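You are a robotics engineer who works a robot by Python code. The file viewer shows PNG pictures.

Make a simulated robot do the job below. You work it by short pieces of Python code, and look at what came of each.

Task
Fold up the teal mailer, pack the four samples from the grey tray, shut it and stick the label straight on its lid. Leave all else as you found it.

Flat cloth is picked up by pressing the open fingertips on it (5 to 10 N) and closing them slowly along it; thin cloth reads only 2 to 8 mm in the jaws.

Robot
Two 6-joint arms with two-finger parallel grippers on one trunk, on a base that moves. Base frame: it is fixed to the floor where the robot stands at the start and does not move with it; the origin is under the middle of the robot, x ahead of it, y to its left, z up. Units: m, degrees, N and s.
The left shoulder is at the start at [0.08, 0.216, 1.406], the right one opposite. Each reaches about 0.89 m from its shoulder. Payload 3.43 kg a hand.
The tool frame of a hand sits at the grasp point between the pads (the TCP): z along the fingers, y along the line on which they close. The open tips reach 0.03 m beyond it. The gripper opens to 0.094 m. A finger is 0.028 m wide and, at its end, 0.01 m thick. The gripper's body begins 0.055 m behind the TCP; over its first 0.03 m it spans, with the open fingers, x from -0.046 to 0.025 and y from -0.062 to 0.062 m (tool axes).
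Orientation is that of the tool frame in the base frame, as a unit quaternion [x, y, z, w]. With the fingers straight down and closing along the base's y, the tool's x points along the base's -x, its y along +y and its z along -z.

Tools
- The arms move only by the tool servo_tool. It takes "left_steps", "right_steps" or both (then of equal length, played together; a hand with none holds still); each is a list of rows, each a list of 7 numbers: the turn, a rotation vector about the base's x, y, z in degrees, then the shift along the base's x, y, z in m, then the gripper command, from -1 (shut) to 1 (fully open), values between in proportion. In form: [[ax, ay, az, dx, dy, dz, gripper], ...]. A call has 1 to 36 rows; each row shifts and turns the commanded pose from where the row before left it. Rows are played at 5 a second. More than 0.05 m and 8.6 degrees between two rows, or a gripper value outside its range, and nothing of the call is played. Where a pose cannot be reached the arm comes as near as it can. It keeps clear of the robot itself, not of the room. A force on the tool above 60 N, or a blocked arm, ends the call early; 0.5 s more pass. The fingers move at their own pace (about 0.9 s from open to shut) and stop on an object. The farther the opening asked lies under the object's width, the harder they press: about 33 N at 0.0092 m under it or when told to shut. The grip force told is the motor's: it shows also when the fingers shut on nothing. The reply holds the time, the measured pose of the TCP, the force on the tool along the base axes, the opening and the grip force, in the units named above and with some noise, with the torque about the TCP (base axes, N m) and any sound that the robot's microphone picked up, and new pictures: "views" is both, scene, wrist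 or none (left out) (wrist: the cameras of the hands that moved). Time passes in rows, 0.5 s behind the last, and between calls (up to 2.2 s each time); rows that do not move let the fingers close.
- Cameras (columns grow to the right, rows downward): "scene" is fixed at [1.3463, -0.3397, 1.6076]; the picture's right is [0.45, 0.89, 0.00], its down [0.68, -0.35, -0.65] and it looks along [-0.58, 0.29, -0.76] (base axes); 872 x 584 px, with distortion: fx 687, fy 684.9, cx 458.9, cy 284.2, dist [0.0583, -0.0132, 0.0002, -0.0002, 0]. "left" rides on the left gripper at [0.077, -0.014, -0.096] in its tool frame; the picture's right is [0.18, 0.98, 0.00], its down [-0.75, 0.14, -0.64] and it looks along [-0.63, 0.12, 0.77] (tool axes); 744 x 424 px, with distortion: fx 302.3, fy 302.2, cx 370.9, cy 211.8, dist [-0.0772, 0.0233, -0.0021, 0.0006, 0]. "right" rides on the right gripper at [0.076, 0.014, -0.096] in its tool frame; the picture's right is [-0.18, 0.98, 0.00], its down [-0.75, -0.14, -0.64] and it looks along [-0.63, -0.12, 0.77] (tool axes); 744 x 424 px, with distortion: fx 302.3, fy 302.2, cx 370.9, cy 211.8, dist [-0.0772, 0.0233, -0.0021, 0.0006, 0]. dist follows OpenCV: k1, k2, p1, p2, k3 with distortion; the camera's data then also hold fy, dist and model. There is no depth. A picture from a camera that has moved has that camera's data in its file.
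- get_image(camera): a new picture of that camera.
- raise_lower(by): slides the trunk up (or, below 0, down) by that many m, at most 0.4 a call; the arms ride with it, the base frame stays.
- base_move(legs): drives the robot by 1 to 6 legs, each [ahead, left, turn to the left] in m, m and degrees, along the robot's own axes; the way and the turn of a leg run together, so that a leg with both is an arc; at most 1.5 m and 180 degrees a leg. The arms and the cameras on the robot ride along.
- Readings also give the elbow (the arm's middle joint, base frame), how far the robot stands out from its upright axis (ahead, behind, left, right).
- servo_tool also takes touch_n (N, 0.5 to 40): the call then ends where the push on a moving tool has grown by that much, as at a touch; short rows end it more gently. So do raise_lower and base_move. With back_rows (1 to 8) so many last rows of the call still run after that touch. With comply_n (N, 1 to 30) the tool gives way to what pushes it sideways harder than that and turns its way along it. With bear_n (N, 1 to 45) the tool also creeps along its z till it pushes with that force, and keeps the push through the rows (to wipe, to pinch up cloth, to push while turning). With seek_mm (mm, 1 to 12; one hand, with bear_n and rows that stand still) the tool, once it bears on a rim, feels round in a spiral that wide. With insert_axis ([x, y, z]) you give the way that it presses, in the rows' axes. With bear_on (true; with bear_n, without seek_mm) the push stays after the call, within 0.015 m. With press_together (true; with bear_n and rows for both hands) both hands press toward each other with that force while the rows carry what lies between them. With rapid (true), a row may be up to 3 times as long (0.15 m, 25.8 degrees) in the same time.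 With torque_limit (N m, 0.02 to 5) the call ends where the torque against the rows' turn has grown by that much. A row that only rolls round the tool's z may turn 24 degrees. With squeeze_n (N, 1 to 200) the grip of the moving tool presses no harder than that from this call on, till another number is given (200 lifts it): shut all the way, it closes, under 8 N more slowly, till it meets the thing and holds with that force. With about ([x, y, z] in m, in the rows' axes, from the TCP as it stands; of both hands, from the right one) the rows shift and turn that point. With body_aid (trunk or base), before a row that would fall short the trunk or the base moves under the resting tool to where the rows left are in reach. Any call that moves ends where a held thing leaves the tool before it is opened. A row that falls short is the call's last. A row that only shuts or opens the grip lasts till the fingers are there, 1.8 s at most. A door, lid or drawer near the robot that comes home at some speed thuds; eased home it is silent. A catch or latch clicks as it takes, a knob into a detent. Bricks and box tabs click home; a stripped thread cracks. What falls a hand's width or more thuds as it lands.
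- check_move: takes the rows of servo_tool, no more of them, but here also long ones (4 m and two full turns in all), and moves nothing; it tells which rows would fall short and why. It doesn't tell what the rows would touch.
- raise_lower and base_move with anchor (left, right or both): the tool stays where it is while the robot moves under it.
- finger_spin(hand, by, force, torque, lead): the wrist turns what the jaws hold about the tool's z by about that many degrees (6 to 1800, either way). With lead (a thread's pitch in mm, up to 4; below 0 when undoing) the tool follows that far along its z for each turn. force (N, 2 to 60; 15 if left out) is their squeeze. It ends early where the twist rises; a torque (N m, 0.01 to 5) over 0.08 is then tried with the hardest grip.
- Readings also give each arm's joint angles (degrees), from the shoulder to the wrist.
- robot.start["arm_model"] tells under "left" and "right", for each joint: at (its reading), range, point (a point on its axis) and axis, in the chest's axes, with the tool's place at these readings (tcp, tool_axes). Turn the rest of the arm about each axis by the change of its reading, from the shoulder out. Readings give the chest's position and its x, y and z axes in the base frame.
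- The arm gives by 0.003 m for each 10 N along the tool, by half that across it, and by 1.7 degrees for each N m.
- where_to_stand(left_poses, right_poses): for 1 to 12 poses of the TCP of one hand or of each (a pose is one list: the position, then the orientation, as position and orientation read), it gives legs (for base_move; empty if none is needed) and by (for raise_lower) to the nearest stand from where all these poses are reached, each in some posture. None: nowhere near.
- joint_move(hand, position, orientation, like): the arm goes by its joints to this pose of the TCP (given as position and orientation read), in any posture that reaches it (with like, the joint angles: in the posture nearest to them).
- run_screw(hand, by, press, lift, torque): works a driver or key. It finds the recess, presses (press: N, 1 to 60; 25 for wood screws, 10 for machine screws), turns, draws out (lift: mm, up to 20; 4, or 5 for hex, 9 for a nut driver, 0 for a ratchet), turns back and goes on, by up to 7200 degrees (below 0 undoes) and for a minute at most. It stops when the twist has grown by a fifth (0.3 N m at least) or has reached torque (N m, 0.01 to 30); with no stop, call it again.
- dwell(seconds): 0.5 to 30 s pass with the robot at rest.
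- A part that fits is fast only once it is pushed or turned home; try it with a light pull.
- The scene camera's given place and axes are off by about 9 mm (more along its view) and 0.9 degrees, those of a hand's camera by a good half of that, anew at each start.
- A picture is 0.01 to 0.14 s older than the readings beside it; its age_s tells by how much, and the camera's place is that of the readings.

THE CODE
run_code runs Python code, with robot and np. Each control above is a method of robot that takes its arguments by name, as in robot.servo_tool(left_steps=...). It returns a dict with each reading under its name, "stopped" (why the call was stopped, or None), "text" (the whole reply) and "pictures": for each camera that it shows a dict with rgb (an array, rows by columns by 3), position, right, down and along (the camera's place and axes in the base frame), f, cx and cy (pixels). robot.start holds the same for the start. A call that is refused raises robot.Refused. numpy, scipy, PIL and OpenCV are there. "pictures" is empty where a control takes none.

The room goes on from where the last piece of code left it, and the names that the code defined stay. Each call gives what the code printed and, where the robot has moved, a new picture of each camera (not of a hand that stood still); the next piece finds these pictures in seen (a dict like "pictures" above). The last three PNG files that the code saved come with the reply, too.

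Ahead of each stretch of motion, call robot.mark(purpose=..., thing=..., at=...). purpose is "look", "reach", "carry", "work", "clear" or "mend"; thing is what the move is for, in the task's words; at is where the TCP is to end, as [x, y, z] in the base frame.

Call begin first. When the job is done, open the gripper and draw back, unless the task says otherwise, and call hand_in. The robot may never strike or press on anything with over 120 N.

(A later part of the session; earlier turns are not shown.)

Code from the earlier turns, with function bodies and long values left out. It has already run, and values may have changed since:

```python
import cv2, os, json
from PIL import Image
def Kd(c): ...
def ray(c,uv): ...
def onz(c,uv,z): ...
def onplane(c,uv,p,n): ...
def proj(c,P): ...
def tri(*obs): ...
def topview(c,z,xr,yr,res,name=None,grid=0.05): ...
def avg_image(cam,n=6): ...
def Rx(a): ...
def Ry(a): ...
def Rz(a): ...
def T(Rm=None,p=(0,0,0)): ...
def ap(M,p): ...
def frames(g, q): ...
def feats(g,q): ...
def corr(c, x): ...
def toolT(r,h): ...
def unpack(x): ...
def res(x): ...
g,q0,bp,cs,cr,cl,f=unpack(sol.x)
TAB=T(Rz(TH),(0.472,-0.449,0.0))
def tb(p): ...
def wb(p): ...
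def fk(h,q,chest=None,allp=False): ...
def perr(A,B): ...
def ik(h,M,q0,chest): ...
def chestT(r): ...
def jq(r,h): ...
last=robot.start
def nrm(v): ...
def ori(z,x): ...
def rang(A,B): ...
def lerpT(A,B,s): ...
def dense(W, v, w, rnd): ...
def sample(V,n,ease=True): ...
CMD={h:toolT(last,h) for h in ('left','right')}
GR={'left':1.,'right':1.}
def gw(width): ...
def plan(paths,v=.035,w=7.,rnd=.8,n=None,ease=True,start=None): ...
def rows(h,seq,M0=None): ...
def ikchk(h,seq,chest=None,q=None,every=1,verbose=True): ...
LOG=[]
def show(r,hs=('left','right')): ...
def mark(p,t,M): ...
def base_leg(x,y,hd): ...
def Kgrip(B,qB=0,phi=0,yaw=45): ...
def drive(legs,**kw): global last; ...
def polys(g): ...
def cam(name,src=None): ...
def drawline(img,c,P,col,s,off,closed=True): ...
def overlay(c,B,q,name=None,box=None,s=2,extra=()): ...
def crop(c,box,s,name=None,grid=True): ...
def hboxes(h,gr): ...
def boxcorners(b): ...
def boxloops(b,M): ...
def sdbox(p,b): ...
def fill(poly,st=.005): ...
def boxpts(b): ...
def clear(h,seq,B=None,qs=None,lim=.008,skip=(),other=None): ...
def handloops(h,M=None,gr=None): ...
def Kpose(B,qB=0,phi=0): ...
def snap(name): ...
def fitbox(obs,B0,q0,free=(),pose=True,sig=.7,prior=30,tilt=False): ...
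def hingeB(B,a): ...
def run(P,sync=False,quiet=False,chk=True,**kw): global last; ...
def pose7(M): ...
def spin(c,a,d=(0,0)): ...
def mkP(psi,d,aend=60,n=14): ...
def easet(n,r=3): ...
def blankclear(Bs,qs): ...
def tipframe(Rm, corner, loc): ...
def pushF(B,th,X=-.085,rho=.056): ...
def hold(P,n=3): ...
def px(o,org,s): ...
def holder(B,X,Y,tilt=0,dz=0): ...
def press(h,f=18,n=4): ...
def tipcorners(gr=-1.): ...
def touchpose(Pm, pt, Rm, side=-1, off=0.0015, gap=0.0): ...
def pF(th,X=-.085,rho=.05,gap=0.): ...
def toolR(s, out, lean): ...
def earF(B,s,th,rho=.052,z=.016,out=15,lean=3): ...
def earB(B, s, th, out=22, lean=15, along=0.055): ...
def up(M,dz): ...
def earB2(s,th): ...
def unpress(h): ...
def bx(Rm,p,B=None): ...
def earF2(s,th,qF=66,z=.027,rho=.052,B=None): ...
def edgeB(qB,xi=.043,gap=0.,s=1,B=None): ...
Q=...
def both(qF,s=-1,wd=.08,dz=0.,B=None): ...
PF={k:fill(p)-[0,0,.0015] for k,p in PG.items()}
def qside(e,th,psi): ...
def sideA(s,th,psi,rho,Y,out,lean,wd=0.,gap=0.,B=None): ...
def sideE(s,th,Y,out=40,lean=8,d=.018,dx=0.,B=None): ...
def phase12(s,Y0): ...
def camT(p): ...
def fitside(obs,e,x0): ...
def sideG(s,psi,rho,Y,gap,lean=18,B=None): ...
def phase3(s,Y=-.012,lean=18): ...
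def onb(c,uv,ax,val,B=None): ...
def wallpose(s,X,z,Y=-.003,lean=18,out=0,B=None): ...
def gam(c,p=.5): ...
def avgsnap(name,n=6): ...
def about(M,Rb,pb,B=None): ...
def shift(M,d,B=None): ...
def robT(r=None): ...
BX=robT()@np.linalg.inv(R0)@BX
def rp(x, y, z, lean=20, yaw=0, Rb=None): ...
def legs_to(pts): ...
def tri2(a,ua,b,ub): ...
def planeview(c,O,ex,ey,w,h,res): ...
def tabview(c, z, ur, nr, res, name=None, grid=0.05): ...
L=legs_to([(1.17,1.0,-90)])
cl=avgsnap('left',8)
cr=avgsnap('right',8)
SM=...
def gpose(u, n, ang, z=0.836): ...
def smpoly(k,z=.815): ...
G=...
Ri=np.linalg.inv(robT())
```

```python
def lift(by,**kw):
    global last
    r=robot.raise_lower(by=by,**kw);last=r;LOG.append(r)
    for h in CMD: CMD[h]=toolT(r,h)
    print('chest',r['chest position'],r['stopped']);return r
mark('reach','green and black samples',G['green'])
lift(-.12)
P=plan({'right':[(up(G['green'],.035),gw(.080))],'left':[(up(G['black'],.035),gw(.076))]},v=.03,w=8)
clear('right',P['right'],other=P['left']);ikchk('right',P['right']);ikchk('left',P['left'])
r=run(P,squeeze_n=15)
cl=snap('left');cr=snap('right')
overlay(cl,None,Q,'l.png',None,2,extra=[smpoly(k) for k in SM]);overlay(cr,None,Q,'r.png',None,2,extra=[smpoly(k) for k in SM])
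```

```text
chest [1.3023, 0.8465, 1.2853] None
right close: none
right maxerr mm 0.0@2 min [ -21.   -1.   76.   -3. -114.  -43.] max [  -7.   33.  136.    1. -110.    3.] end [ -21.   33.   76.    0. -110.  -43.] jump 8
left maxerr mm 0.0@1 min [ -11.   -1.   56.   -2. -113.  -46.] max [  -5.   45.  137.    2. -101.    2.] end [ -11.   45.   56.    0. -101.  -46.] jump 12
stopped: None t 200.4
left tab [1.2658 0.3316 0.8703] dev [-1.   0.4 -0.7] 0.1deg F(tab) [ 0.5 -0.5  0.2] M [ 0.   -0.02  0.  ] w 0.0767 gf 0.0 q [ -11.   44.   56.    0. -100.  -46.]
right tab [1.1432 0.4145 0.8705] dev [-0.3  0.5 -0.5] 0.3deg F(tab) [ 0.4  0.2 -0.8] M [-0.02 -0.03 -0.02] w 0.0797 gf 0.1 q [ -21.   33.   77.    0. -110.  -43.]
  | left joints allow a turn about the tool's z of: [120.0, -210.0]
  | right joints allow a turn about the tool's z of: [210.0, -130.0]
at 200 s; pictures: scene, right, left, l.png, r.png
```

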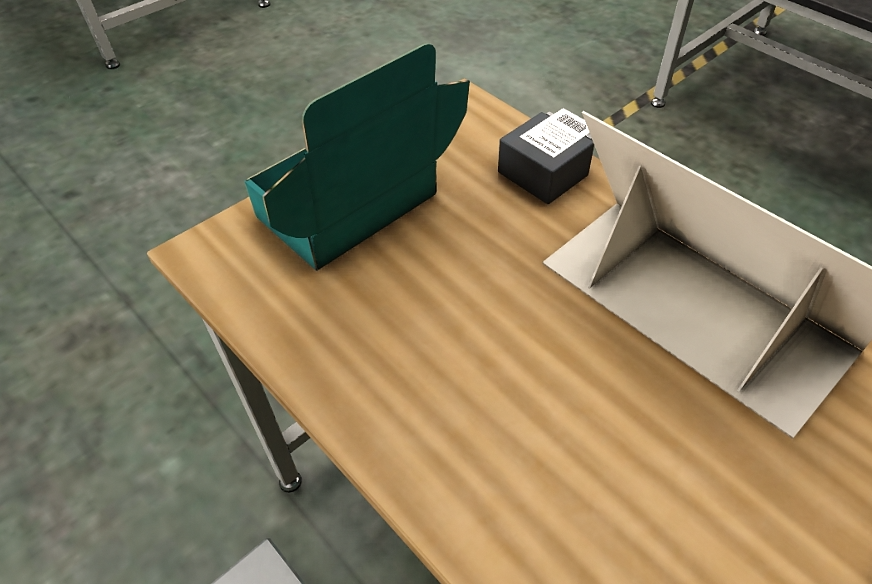

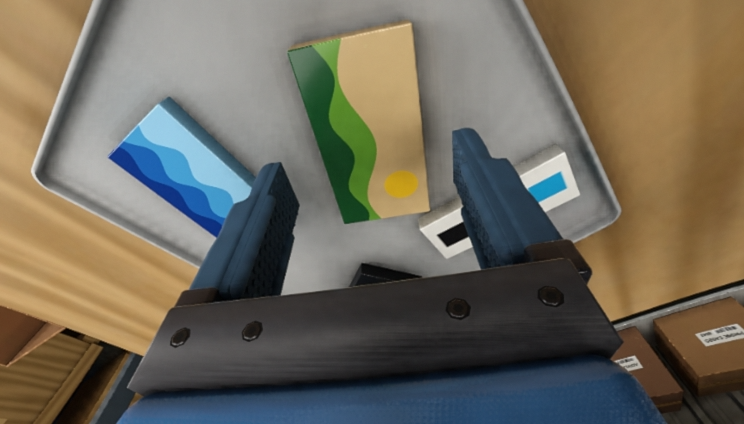

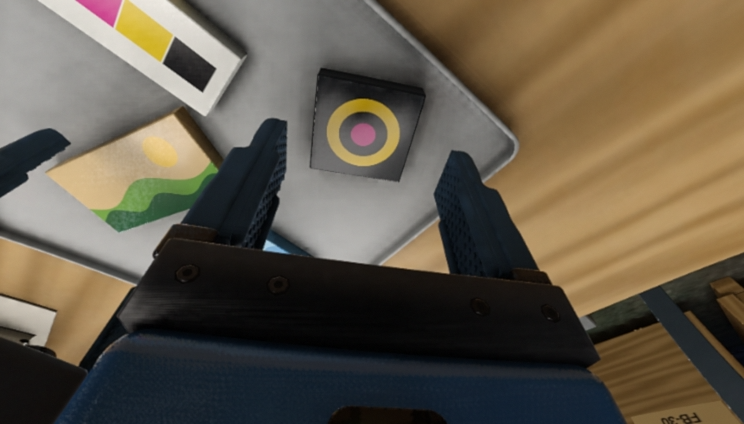

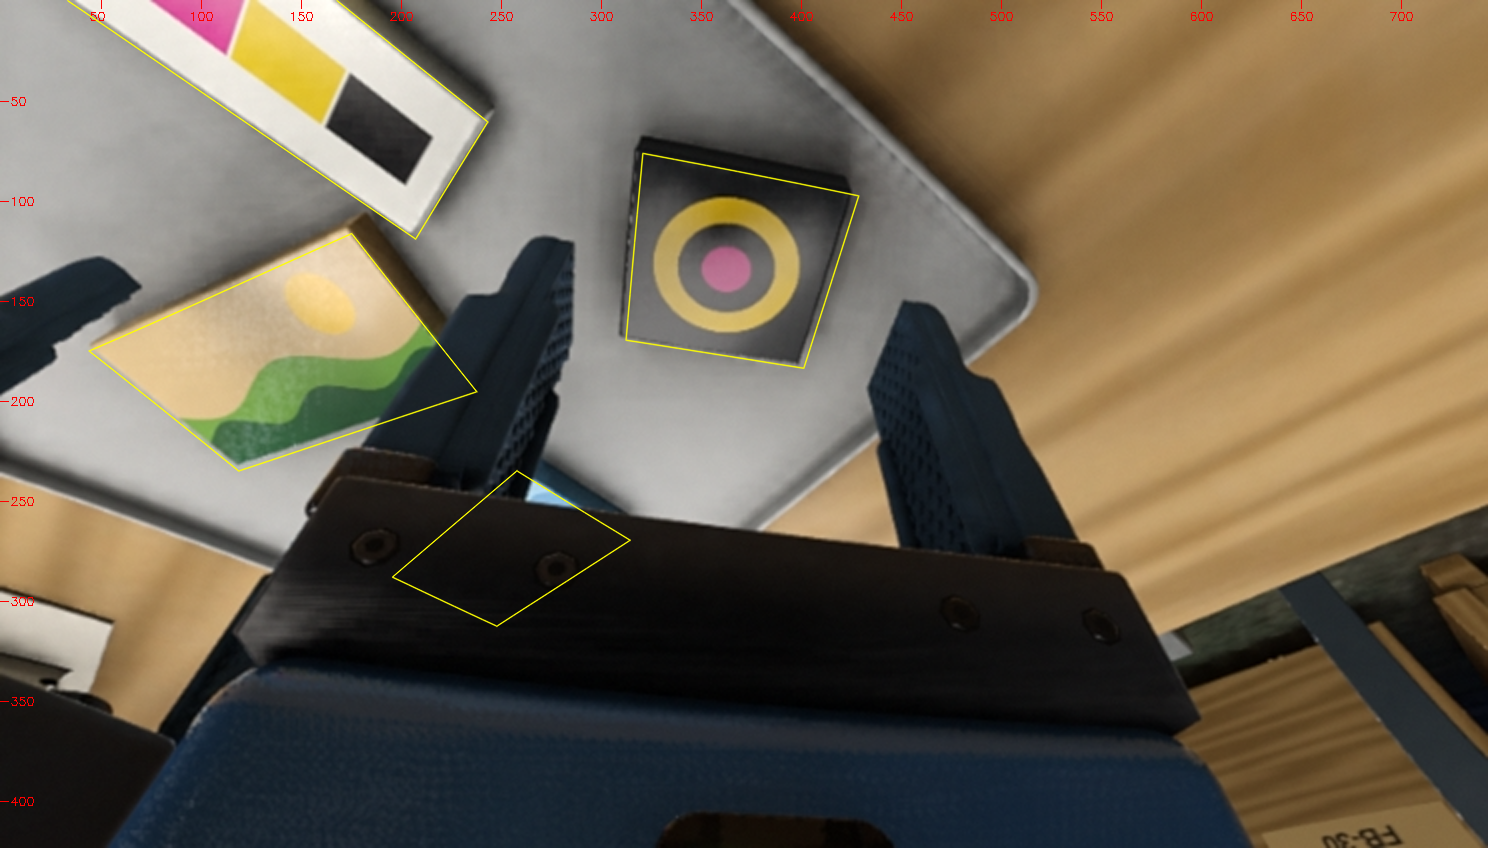

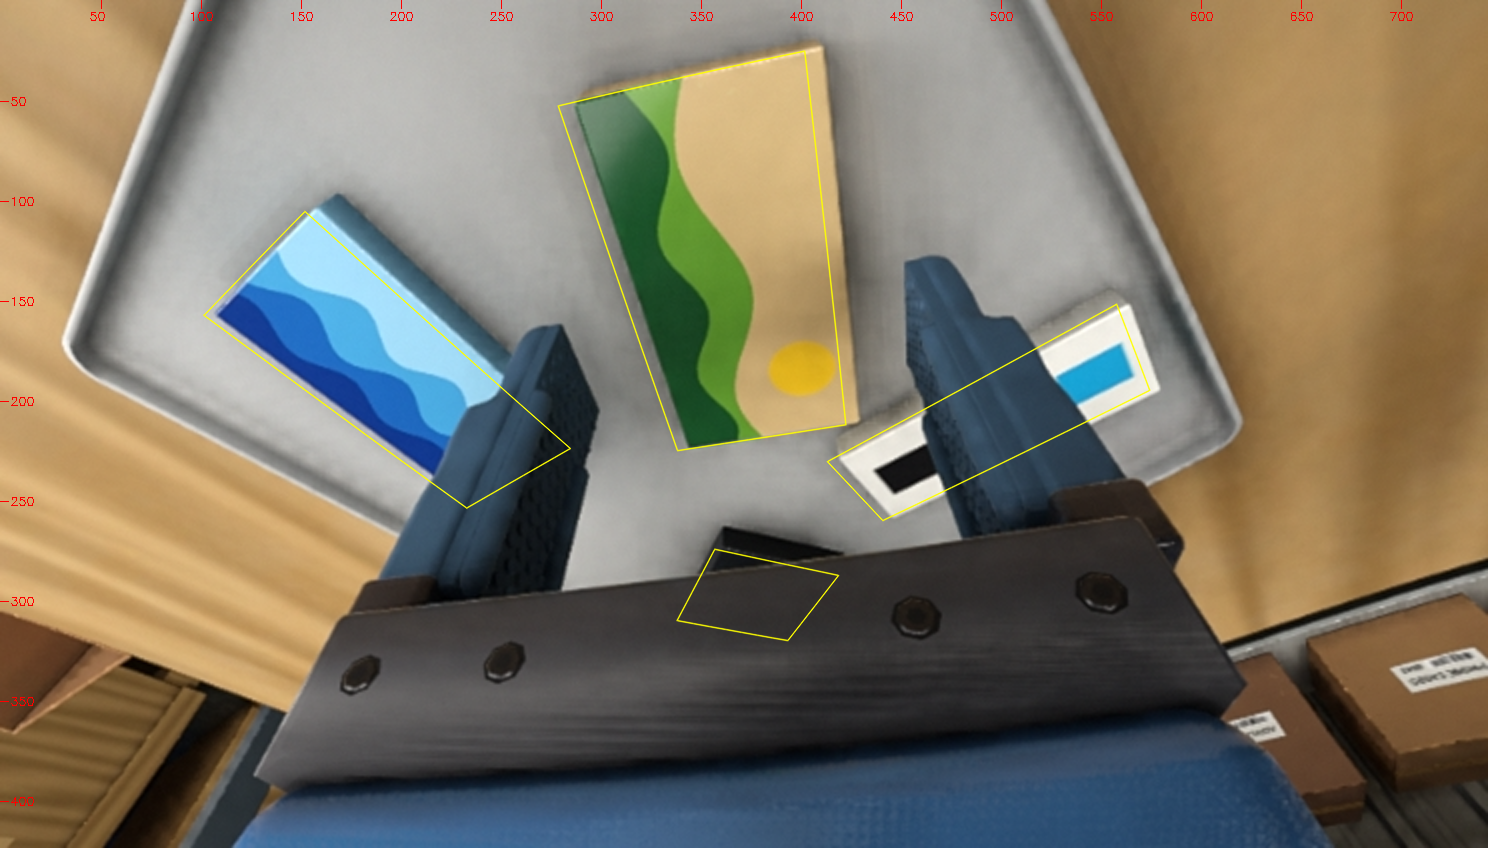

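```python
def rect(c,uvs,z):
    p=np.array([tb(onz(c,uv,z))[:2] for uv in uvs]);e1=(p[1]-p[0]+p[2]-p[3])/2;e2=(p[3]-p[0]+p[2]-p[1])/2
    a1=np.degrees(np.arctan2(e1[1],e1[0]));a2=np.degrees(np.arctan2(e2[1],e2[0]))
    print('centre',p.mean(0).round(4),'sides',np.linalg.norm(e1).round(4),np.linalg.norm(e2).round(4),'ang %.1f %.1f'%(a1,a2));return p.mean(0),a1,a2
cg,a1,a2=rect(cr,[(288,51),(411,22.5),(428.5,210),(344,223)],.815)
cb,b1,b2=rect(cl,[(319,75),(425,96),(399,181),(310,168)],.815)
cc,c1_,c2_=rect(cr,[(564,152),(579,194),(445,258),(419,228)],.815)
for t,b in (((319,75),(321,67.5)),((425,96),(423,88))):
    p=onz(cl,t,.815);o,v=ray(cl,b);s=np.dot((p-o)[:2],v[:2])/np.dot(v[:2],v[:2]);print('floor z',(o+v*s)[2])
p=onz(cr,(157,103),.815);o,v=ray(cr,(168,96));s=np.dot((p-o)[:2],v[:2])/np.dot(v[:2],v[:2]);print('floor z',(o+v*s)[2])
print(tb(onz(cr,(157,103),.815)),tb(onz(cr,(108,157),.815)))
```

```text
centre [1.145 0.418] sides 0.0572 0.1091 ang 63.5 -26.9
centre [1.2666 0.3331] sides 0.0542 0.0541 ang -57.2 -147.8
centre [1.2372 0.4549] sides 0.0392 0.0999 ang -0.8 -90.9
floor z 0.8030397305523389
floor z 0.8037459688562751
floor z 0.8039732764856395
[1.0575 0.3458 0.815 ] [1.055 0.292 0.815]
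at 200 s; pictures: none, as the robot has not moved
```

```python
SM.update(green=(1.145,.418,63.3,.057,.109),black=(1.2666,.3331,122.5,.054,.054),cmyk=(1.237,.4545,-.8,.039,.100),blue=(1.1055,.3155,85.9,.054,.100))
G={'green':gpose(*SM['green'][:3]),'black':gpose(*SM['black'][:2],SM['black'][2]-180)}
for h in CMD: CMD[h]=lerpT(CMD[h],toolT(last,h),.7)
P=plan({'right':[G['green']],'left':[G['black']]},n=5)
for h in P: P[h]+=[(P[h][-1][0],-1.)]*4
r=run(P,squeeze_n=15)
```

```text
stopped: None t 204.1
left tab [1.267  0.331  0.8339] dev [ 0.4 -2.1 -2.1] 0.1deg F(tab) [0.6 1.2 0.8] M [-0.   -0.01  0.03] w 0.0556 gf 13.0 q [-11.  44.  51.   0. -95. -46.]
right tab [1.146  0.4184 0.8359] dev [ 1.   0.4 -0.1] 0.2deg F(tab) [-0.1 -0.2  0. ] M [0.05 0.   0.02] w 0.0574 gf 16.2 q [ -21.   32.   73.   -0. -105.  -42.]
  | left_mean force: [0.08, 0.16, 0.84]
  | right_mean force: [-0.05, -0.17, 0.56]
  | left joints allow a turn about the tool's z of: [120.0, -210.0]
  | right joints allow a turn about the tool's z of: [210.0, -130.0]
at 204 s; pictures: scene, right, left
```

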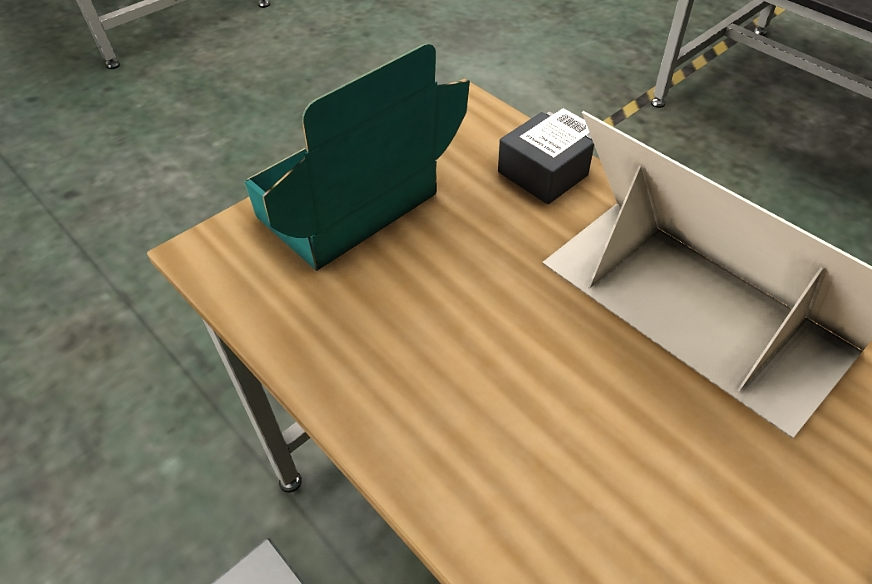

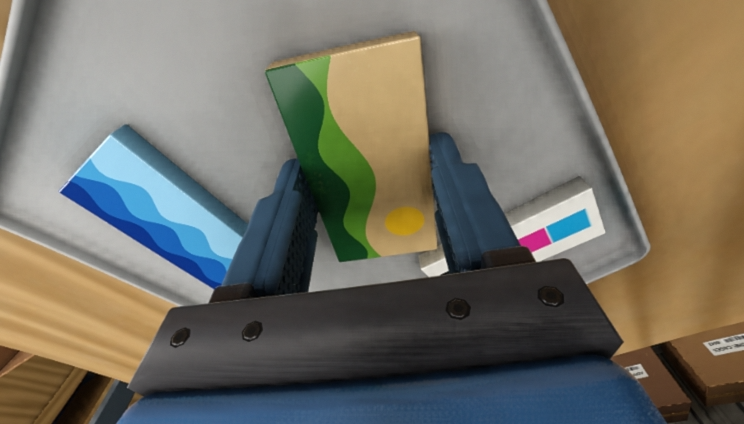

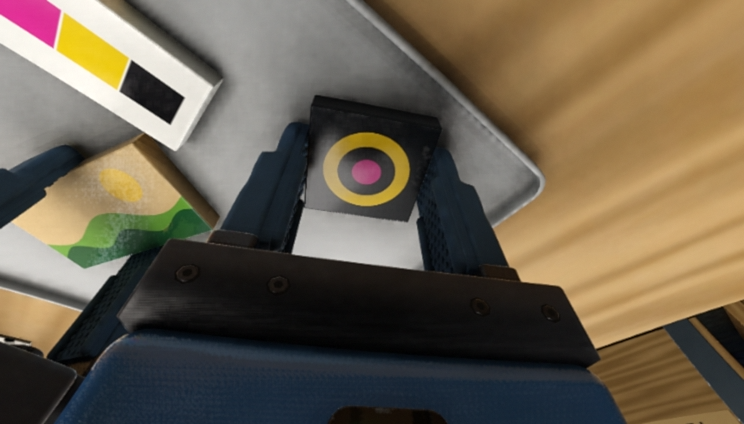

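```python
HB={h:toolT(last,h)[2,3]-.8035 for h in CMD};print(HB)
def carry(s): return rp(.485,s*.085,.965,24)
P=plan({'right':[up(G['green'],.05),carry(-1)],'left':[up(G['black'],.05),carry(1)]},v=.028,w=7)
clear('right',P['right'],other=P['left']);ikchk('right',P['right']);ikchk('left',P['left'])
def place(X,Y,z,lean=0): return BX@T(toolR(1,0,lean),(X,Y,z))
mark('carry','green and black samples',place(-.066,-.008,.033))
r=run(P,quiet=True);show(r)
```

```text
{'left': np.float64(0.030399999999999983), 'right': np.float64(0.032399999999999984)}
right close: none
right maxerr mm 2.1@14 min [ -23.   12.   74.  -10. -115.  -42.] max [ -20.   32.  126.    1. -106.   16.] end [ -23.   12.  126.  -10. -115.   16.] jump 6
left maxerr mm 2.3@14 min [ -21.   11.   52.   -9. -115.  -46.] max [-11.  44. 127.   1. -96.  16.] end [ -21.   11.  127.   -9. -115.   16.] jump 9
stopped: None t 207.5
left tab [1.2562 0.513  0.962 ] dev [ 0.4  0.6 -3. ] 0.2deg F(tab) [ 0.4 -0.7 -1.2] M [-0.02  0.02 -0.03] w 0.0556 gf 12.2 q [ -22.   11.  127.  -10. -115.   16.]
right tab [1.0865 0.5135 0.9641] dev [ 0.7  0.2 -0.9] 0.4deg F(tab) [ 0.3 -0.1 -0.2] M [-0.01 -0.02 -0.01] w 0.0574 gf 15.8 q [ -23.   12.  126.  -10. -115.   17.]
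  | left joints allow a turn about the tool's z of: [180.0, -150.0]
  | right joints allow a turn about the tool's z of: [0.0, 0.0]
at 208 s; pictures: scene, right, left
```

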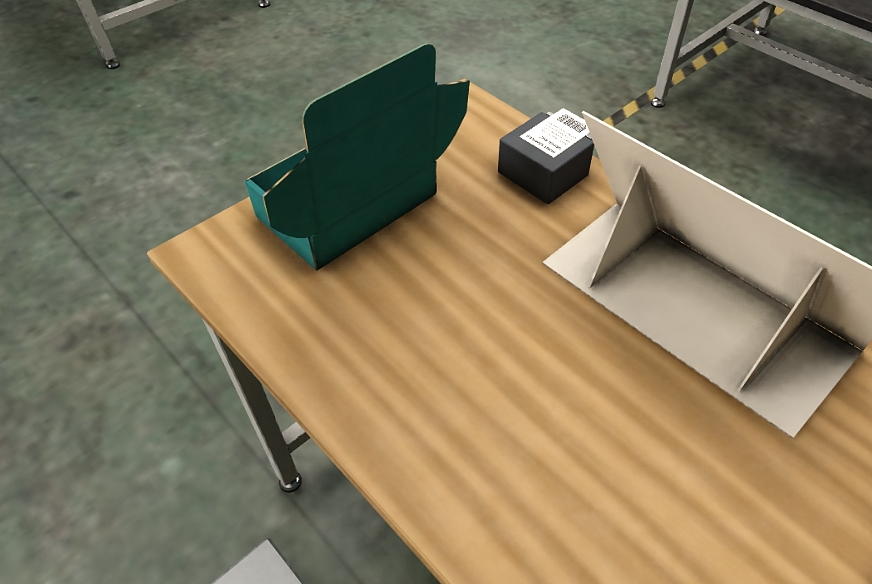

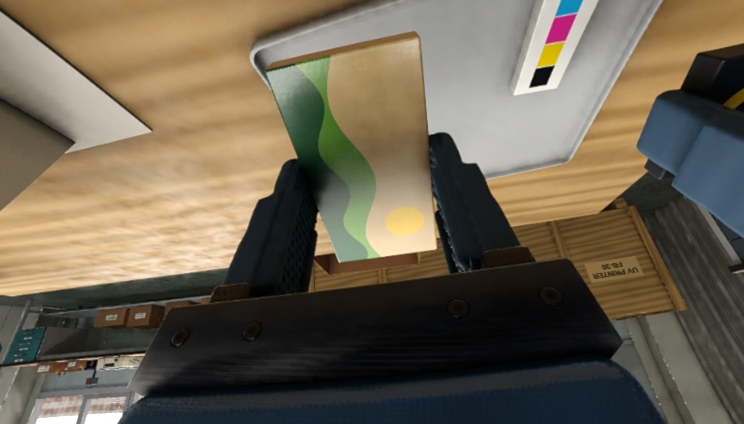

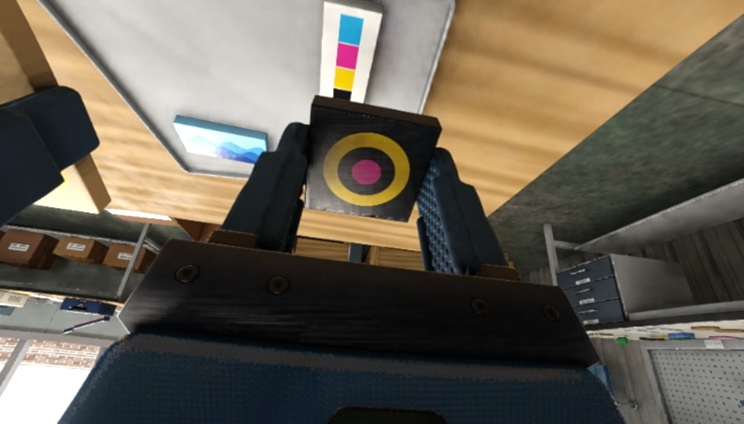

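```python
def drivepath(L,n=10):
    Rb=robT();out=[]
    for a,b,t in L:
        for i in range(n):
            Rb=Rb@T(Rz(t/n/2))@T(None,(a/n,b/n,0))@T(Rz(t/n/2));out.append(Rb)
    return out
def drivechk(L,held=None):
    Rs=drivepath(L);R0i=np.linalg.inv(robT());F=frames(g,Q);bp=np.vstack([ap(BX@F[k],p[::2]) for k,p in PF.items()])
    card=ap(TAB,[(u,.63-.17*t,.8+.265*t) for u in np.linspace(.44,.87,20) for t in np.linspace(0,1,14)])
    disp=ap(TAB,[(u,n,.877) for u in np.linspace(.246,.366,7) for n in np.linspace(.535,.68,8)])
    for h in CMD:
        HBx=dict(hboxes(h,gw(last[h+'_gripper_width'])))
        if held: HBx['held']=np.array([(-.055,.055),(-.03,.03),(.02,.033)])
        o={}
        for Rb in Rs:
            Mi=np.linalg.inv(Rb@R0i@CMD[h])
            for k,p in (('box',bp),('card',card),('disp',disp)):
                pl=ap(Mi,p);o[k]=min(o.get(k,9),min(sdbox(pl,b).min() for b in HBx.values()))
        print(h,{k:round(v,3) for k,v in o.items()})
    d=[np.linalg.norm(np.maximum(0,np.maximum(-tb(Rb[:3,3])[:2],tb(Rb[:3,3])[:2]-[1.48,.69]))) for Rb in Rs];print('axis to table',round(min(d),3),'end',tb(Rs[-1][:3,3]))
BACK=[(.95,1.22,-90),(.05,1.25,-62),(-.40,.93,-18),(-.395,.297,0)]
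L=legs_to(BACK);drivechk(L,True)
```

```text
left {'box': np.float64(0.032), 'card': np.float64(0.16), 'disp': np.float64(0.134)}
right {'box': np.float64(0.032), 'card': np.float64(0.071), 'disp': np.float64(0.09)}
axis to table 0.33 end [-0.3952  0.2969  0.    ]
at 208 s; pictures: none, as the robot has not moved
```

```python
r=drive(L)
cl=avgsnap('left',4);cr=avgsnap('right',4);cs=avgsnap('scene',4)
overlay(cl,BX,Q,'l.png',None,2);overlay(cr,BX,Q,'r.png',None,2)
```

```text
stopped: None t 222.1
left tab [0.1124 0.3776 0.9626] dev [0. 0. 0.] 0.0deg F(tab) [ 0.2  0.2 -1.6] M [-0.01  0.02  0.  ] w 0.0556 gf 12.8 q [ -22.   11.  127.   -9. -115.   16.]
right tab [0.1118 0.208  0.9629] dev [0. 0. 0.] 0.0deg F(tab) [-0.1 -0.8 -0.9] M [ 0.01 -0.01  0.  ] w 0.0574 gf 15.9 q [ -23.   12.  126.  -10. -115.   17.]
robot [0.0299, -0.2861, 17.2] tab [-0.3761  0.2837  0.    ] chest [0.0319, -0.2835, 1.2866] stands [0.512, 0.385, 0.382, 0.344]
at 222 s; pictures: scene, right, left, l.png, r.png
```

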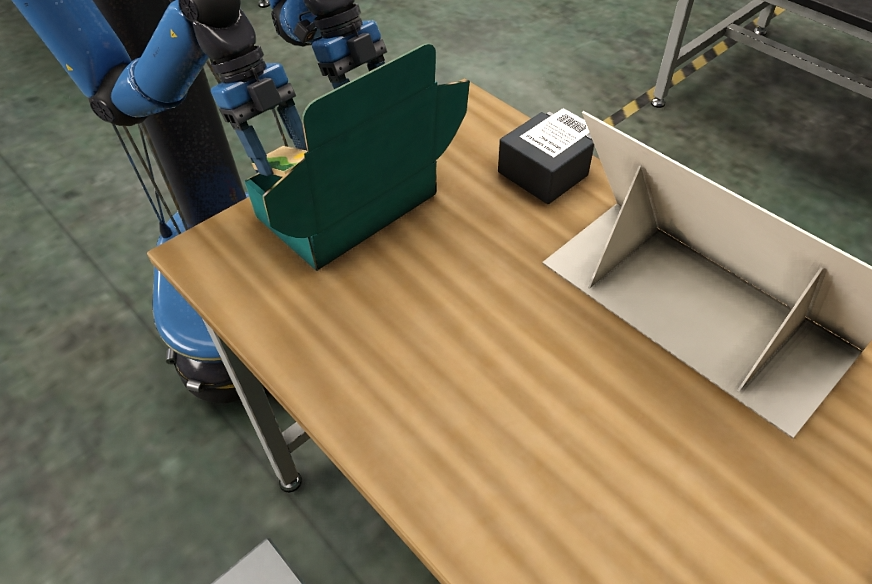

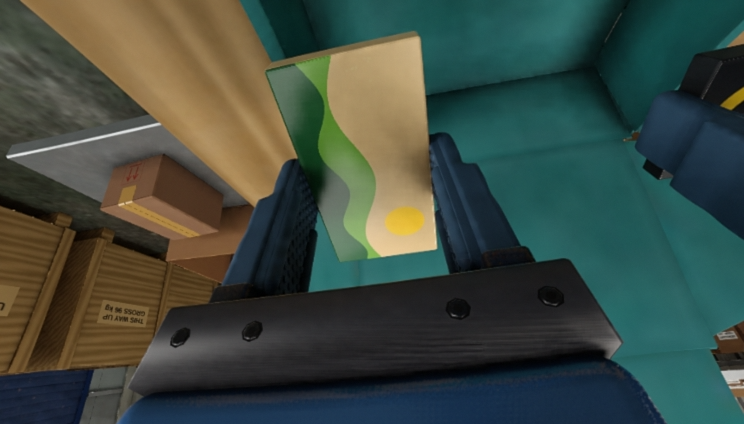

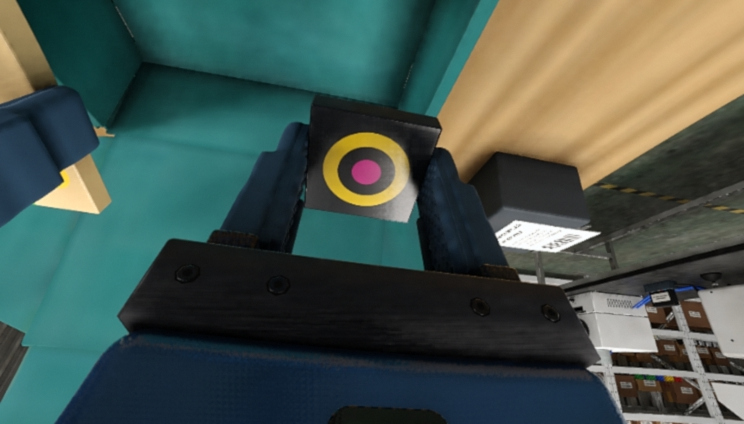

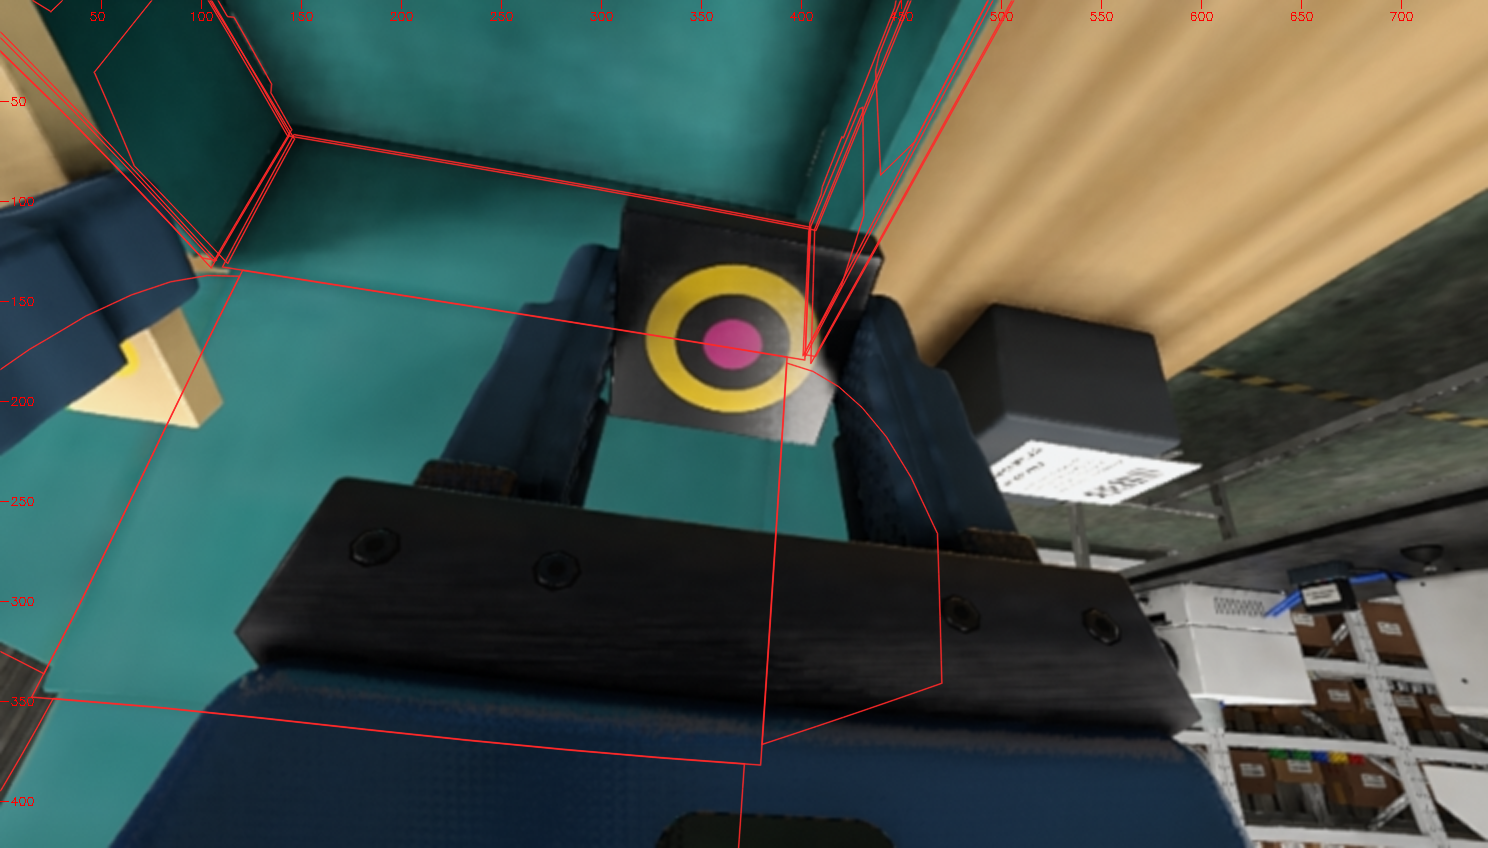

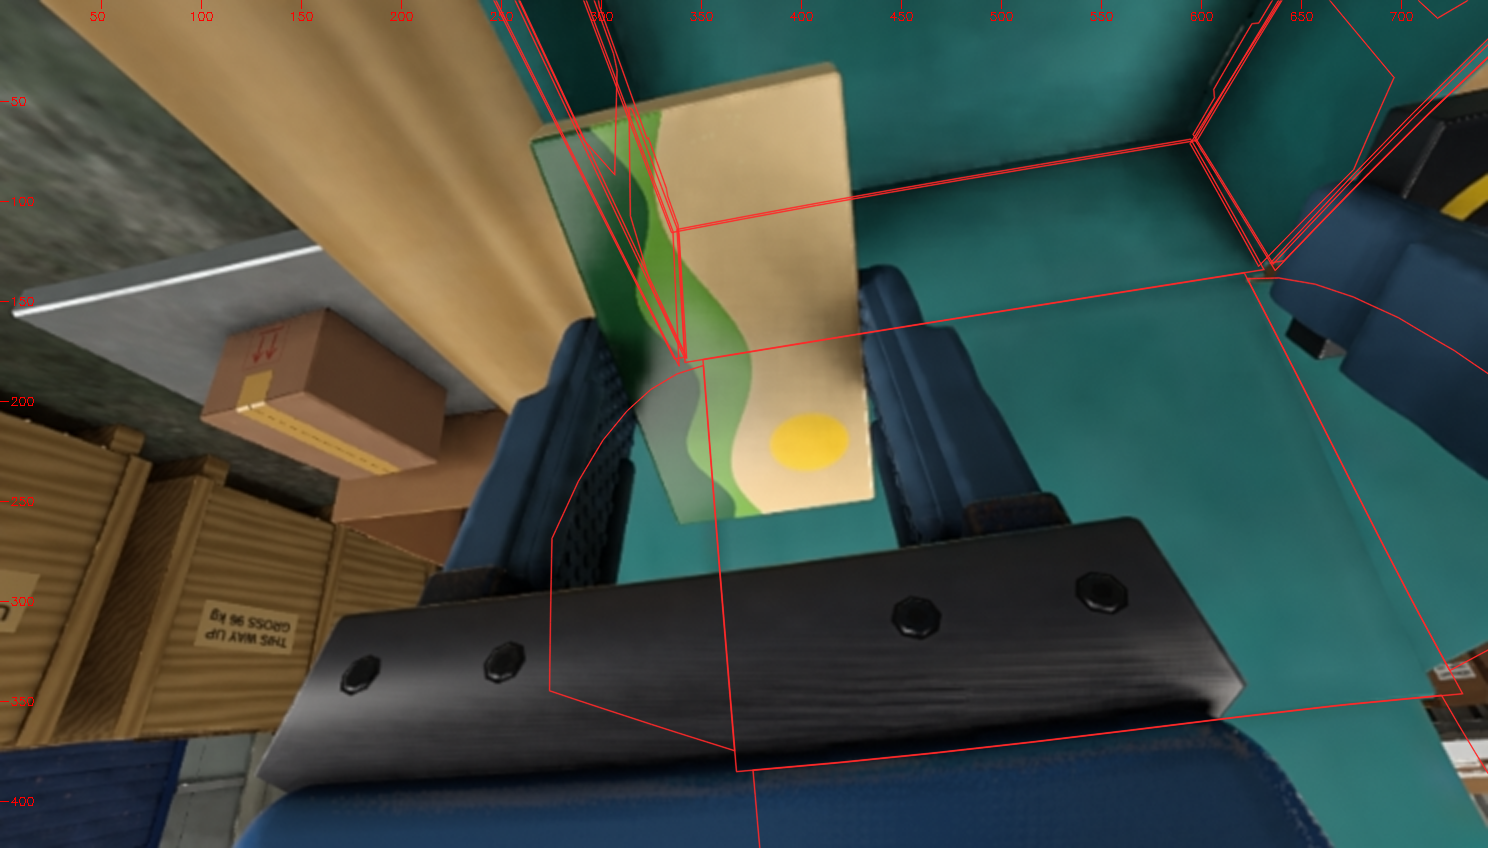

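```python
BX=BX@T(None,(-.0025,.0015,0));BXi=np.linalg.inv(BX)
PL={'right':(-.064,-.008),'left':(.066,-.008)}
P=plan({h:[place(*PL[h],.095,10),place(*PL[h],HB[h]+.012,0),place(*PL[h],HB[h]+.0005,0)] for h in PL},v=.02,w=6)
for h in P: clear(h,[(M,gw(.064)) for M,_ in P[h]],BX,Q,lim=.012,other=P['left' if h=='right' else 'right']);ikchk(h,P[h])
r=run(P)
for h in P: print(h,(BXi@toolT(r,h))[:3,3],HB[h])
```

```text
right close: tip+/base 3@9, tip-/base 3@9, car-/In 4@9, fin-/In 5@5, car-/Tn 5@9, tip+/table 6@9, tip-/table 6@9, fin-/Tn 7@5, tip-/In 7@3, tip-/Tn 7@3, body/Tn 9@9, body/In 9@9, fin-/Fn 11@6, fin-/Bn 11@6
right maxerr mm 0.0@1 min [ -23.   12.   92.  -10. -115.   17.] max [ -20.   20.  126.    0. -112.   20.] end [ -20.   20.   92.    0. -112.   20.] jump 5
left close: tip+/base 1@9, tip-/base 1@9, car+/If 2@9, car+/Tf 3@9, fin+/If 4@5, tip+/table 4@9, tip-/table 4@9, fin+/Tf 5@5, body/Tf 6@9, tip+/If 7@3, tip+/Tf 7@3, body/If 7@9, fin+/Bf 9@6, fin+/Ff 9@6, car+/Bf 9@9, car+/Sf 10@9, body/Sf 12@9, fin+/Sf 12@5
left maxerr mm 0.7@1 min [ -21.   12.   93.   -9. -115.   16.] max [ -18.   19.  126.   -0. -112.   18.] end [ -18.   19.   93.   -0. -112.   18.] jump 5
stopped: None t 224.5
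left tab [0.1425 0.3591 0.8351] dev [-0.9 -1.7  2. ] 0.2deg F(tab) [0.1 1.4 2.8] M [ 0.09  0.07 -0.07] w 0.0556 gf 12.4 q [ -18.   19.   93.    0. -112.   18.]
right tab [0.1446 0.2292 0.8371] dev [ 0.5 -1.6  2. ] 0.2deg F(tab) [-0.1 -0.1 -0.5] M [ 0.03 -0.01 -0.01] w 0.0574 gf 16.1 q [ -20.   20.   92.    0. -112.   20.]
  | left joints allow a turn about the tool's z of: [190.0, -150.0]
  | right joints allow a turn about the tool's z of: [150.0, -190.0]
right [-0.0656 -0.0085  0.0349] 0.032399999999999984
left [ 0.0644 -0.0071  0.0329] 0.030399999999999983
at 224 s; pictures: scene, right, left
```

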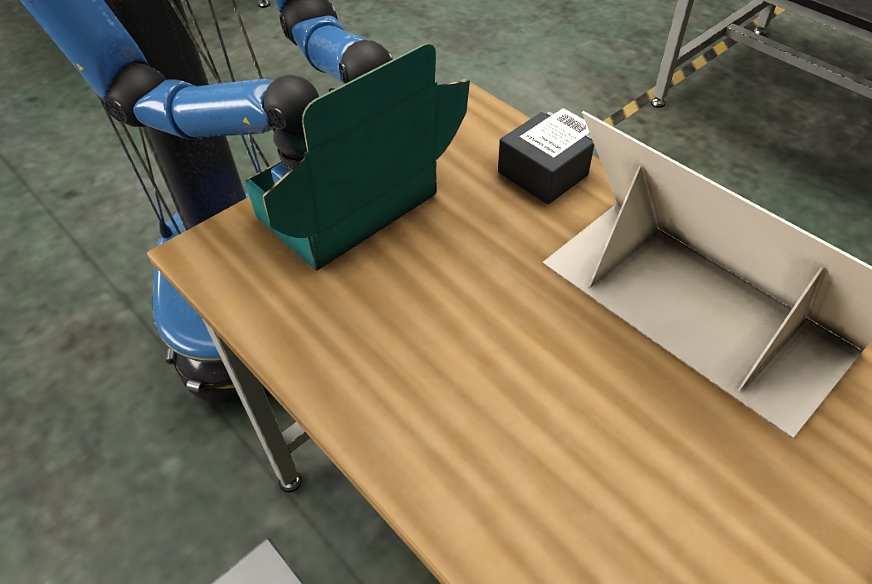

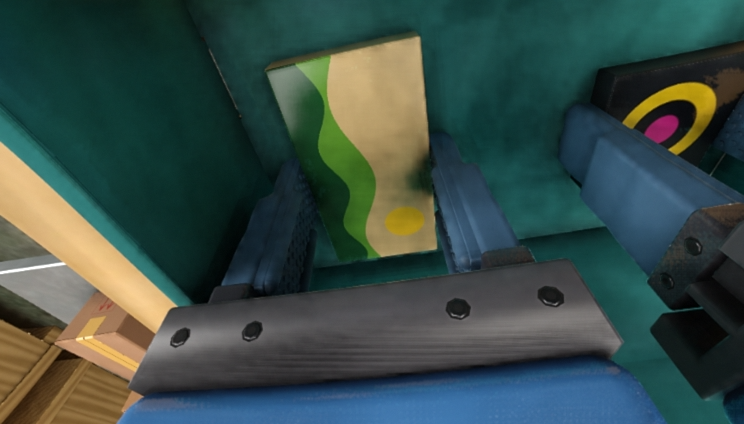

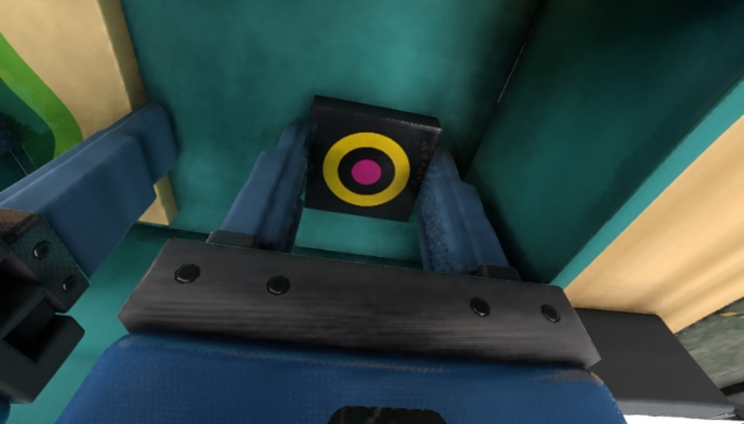

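```python
def carry(s): return rp(.485,s*.09,.958,25)
P={}
for h,s,dz,wd,w2 in (('right',-1,-.0018,.0645,.078),('left',1,0,.063,.066)):
    M0=up(CMD[h],dz)
    P[h]=[(M0,GR[h])]+[(M0,gw(wd))]*3+plan({h:[place(*PL[h],.055,1),(place(PL[h][0],0.,.115,12),gw(wd)),(carry(s),gw(w2))]},n=10,start={h:(M0,gw(wd))})[h]
    clear(h,P[h],BX,Q,lim=.005);ikchk(h,P[h])
mark('clear','green and black samples',carry(-1))
r=run(P)
cl=snap('left');cr=snap('right')
OUT=[(-.40,.93,-18),(.05,1.25,-62),(.95,1.22,-90),(1.17,1.0,-90)]
L=legs_to(OUT);drivechk(L)
```

```text
right close: tip+/base 2@0, tip-/base 2@0, car-/In 4@1, tip+/table 4@0, tip-/table 4@0, fin-/In 4@7
right maxerr mm 2.8@8 min [ -22.   10.   91.  -10. -115.   16.] max [ -20.   20.  127.    0. -111.   20.] end [ -21.   10.  127.  -10. -113.   16.] jump 5
left close: tip+/base 1@0, tip-/base 1@0, car+/If 2@1, tip+/table 4@0, tip-/table 4@0, fin+/If 4@7, car+/Tf 4@1
left maxerr mm 3.5@8 min [ -22.   10.   92.  -10. -115.   16.] max [ -18.   19.  127.   -0. -112.   18.] end [ -22.   10.  127.  -10. -113.   16.] jump 5
NOT RUN: left hand would fall short: row 9 (row 9: joint 5 at its end (1 is at the shoulder); short by 0.012 m and 1.0 degrees; another posture of the arm reaches the last pose; with body_aid the robot looks for a place from which the rows are in reach)
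right hand would fall short: row 9 (row 9: joint 5 at its end (1 is at the shoulder); short by 0.012 m and 1.0 degrees; another posture of the arm reaches the last pose; with body_aid the robot looks for a place from which the rows are in reach)
Traceback (most recent call last):
  File "code108", line 8, in <module>
    r=run(P)
  File "code22", line 9, in run
    if 'every row is in reach' not in c or 'short' in c: print('NOT RUN:',c);raise RuntimeError('check failed')
                                                                             ^^^^^^^^^^^^^^^^^^^^^^^^^^^^^^^^^^
RuntimeError: check failed
at 224 s; pictures: scene
```

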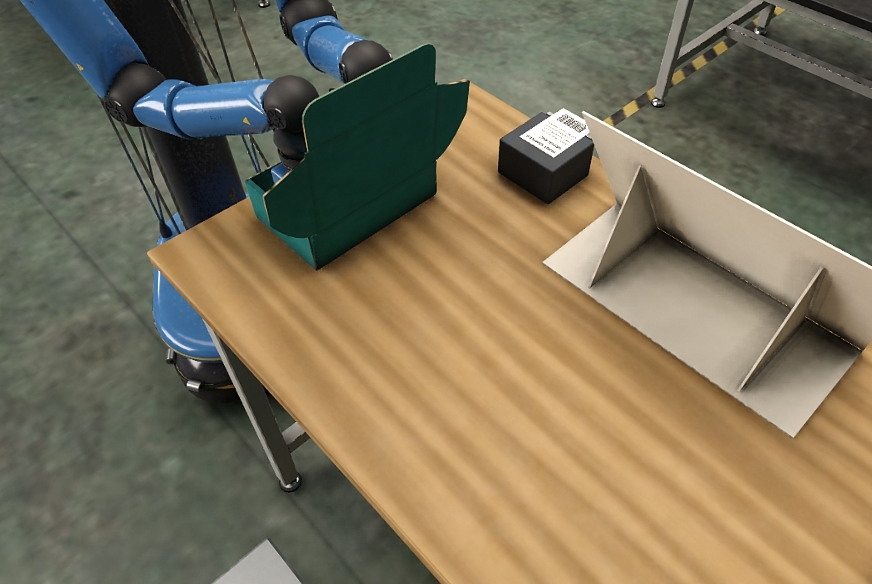

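```python
P={}
for h,s,dz,wd,w2 in (('right',-1,-.0018,.0645,.078),('left',1,0,.063,.066)):
    M0=up(CMD[h],dz)
    P[h]=[(M0,GR[h])]+[(M0,gw(wd))]*3+plan({h:[place(*PL[h],.052,3),(place(PL[h][0],-.002,.115,17),gw(wd)),(carry(s),gw(w2))]},n=10,start={h:(M0,gw(wd))})[h]
    clear(h,P[h],BX,Q,lim=.005);ikchk(h,P[h])
r=run(P)
cl=snap('left');cr=snap('right')
OUT=[(-.40,.93,-18),(.05,1.25,-62),(.95,1.22,-90),(1.17,1.0,-90)]
L=legs_to(OUT);drivechk(L)
```

```text
right close: tip+/base 2@0, tip-/base 2@0, car-/In 4@1, tip+/table 4@0, tip-/table 4@0, fin-/In 5@7
right maxerr mm 0.0@13 min [ -22.   10.   91.  -10. -113.   16.] max [ -20.   20.  127.    0. -111.   20.] end [ -21.   10.  127.  -10. -113.   16.] jump 5
left close: tip+/base 1@0, tip-/base 1@0, car+/If 2@1, tip+/table 4@0, tip-/table 4@0, car+/Tf 4@1, fin+/If 4@7
left maxerr mm 0.0@13 min [ -22.   10.   92.  -10. -113.   16.] max [ -18.   19.  127.   -0. -112.   18.] end [ -22.   10.  127.  -10. -113.   16.] jump 5
stopped: None t 228.8
left tab [0.1077 0.3747 0.9569] dev [-0.5 -2.3 -1.1] 0.5deg F(tab) [-0.1  0.   0. ] M [ 0.04 -0.02  0.  ] w 0.0665 gf 0.0 q [ -22.   10.  128.  -10. -114.   16.]
right tab [0.109  0.1946 0.9579] dev [-0.4 -2.3 -0.1] 0.3deg F(tab) [-0.4  0.7  0.3] M [ 0.   -0.02 -0.01] w 0.0811 gf 0.0 q [ -21.   10.  127.   -9. -114.   16.]
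  | left joints allow a turn about the tool's z of: [180.0, -150.0]
  | right joints allow a turn about the tool's z of: [150.0, -180.0]
left {'box': np.float64(0.044), 'card': np.float64(0.175), 'disp': np.float64(0.141)}
right {'box': np.float64(0.045), 'card': np.float64(0.07), 'disp': np.float64(0.09)}
axis to table 0.31 end [1.1702 1.0001 0.    ]
at 229 s; pictures: scene, right, left
```

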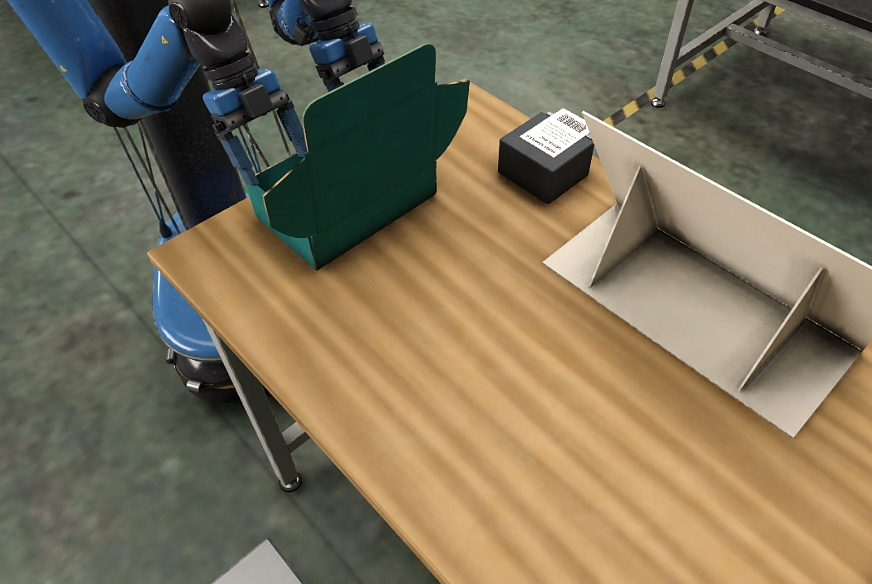

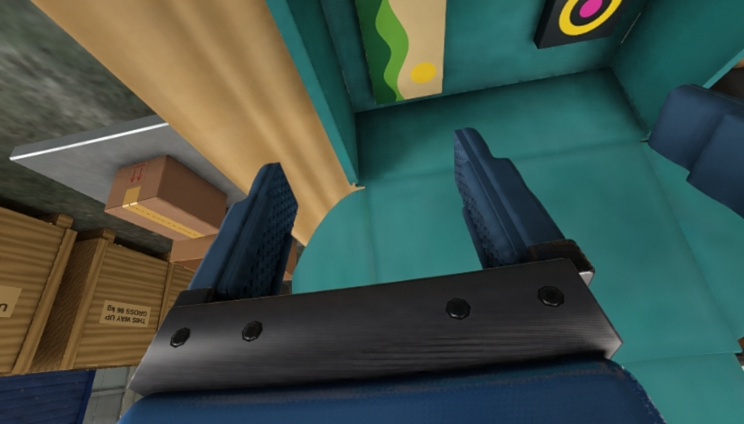

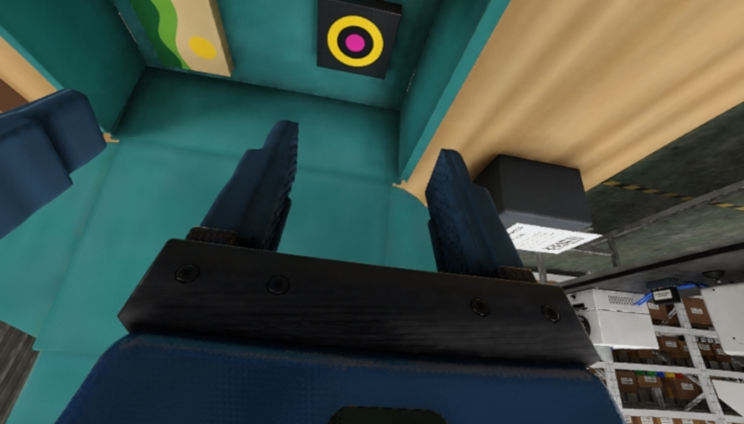

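```python
IN1l,IN1r=avgsnap('left',4),avgsnap('right',4)
G={'blue':gpose(*SM['blue'][:3]),'cmyk':gpose(*SM['cmyk'][:3])}
mark('reach','blue sample and colour-strip sample',G['blue'])
L=legs_to(OUT[:-1]+[(1.16,1.005,-90)])
r=drive(L)
cl=snap('left');cr=snap('right')
overlay(cl,None,Q,'l.png',None,2,extra=[smpoly(k) for k in G]);overlay(cr,None,Q,'r.png',None,2,extra=[smpoly(k) for k in G])
P=plan({'right':[(up(G['blue'],.035),gw(.078))],'left':[(up(G['cmyk'],.035),gw(.064))]},v=.03,w=8)
clear('right',P['right'],other=P['left']);ikchk('right',P['right']+[G['blue']]);ikchk('left',P['left']+[G['cmyk']]);None
```

```text
stopped: None t 242.5
left tab [1.2586 0.5449 0.9584] dev [0. 0. 0.] 0.0deg F(tab) [-0.4 -0.3  0. ] M [ 0.02 -0.02  0.02] w 0.0665 gf 0.1 q [ -22.   10.  128.  -10. -114.   16.]
right tab [1.0788 0.5417 0.9591] dev [0. 0. 0.] 0.0deg F(tab) [-0.2 -0.1  0.1] M [0.01 0.01 0.02] w 0.0778 gf 0.0 q [ -21.   10.  128.   -9. -114.   16.]
robot [1.2919, 0.8675, -72.9] tab [1.1654 1.0233 0.    ] chest [1.2894, 0.869, 1.2869] stands [0.509, 0.375, 0.382, 0.353]
right close: none
right maxerr mm 6.0@14 min [ -21.   10.   12.   -9. -114.  -72.] max [-13.  63. 127.   3. -75.  14.] end [-13.  63.  12.  -0. -75. -72.] jump 13
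left maxerr mm 0.0@3 min [ -22.   10.   80.   -9. -115.   15.] max [ -17.   29.  127.    0. -107.   16.] end [ -17.   27.   80.    0. -107.   15.] jump 6
at 243 s; pictures: scene, right, left, l.png, r.png
```

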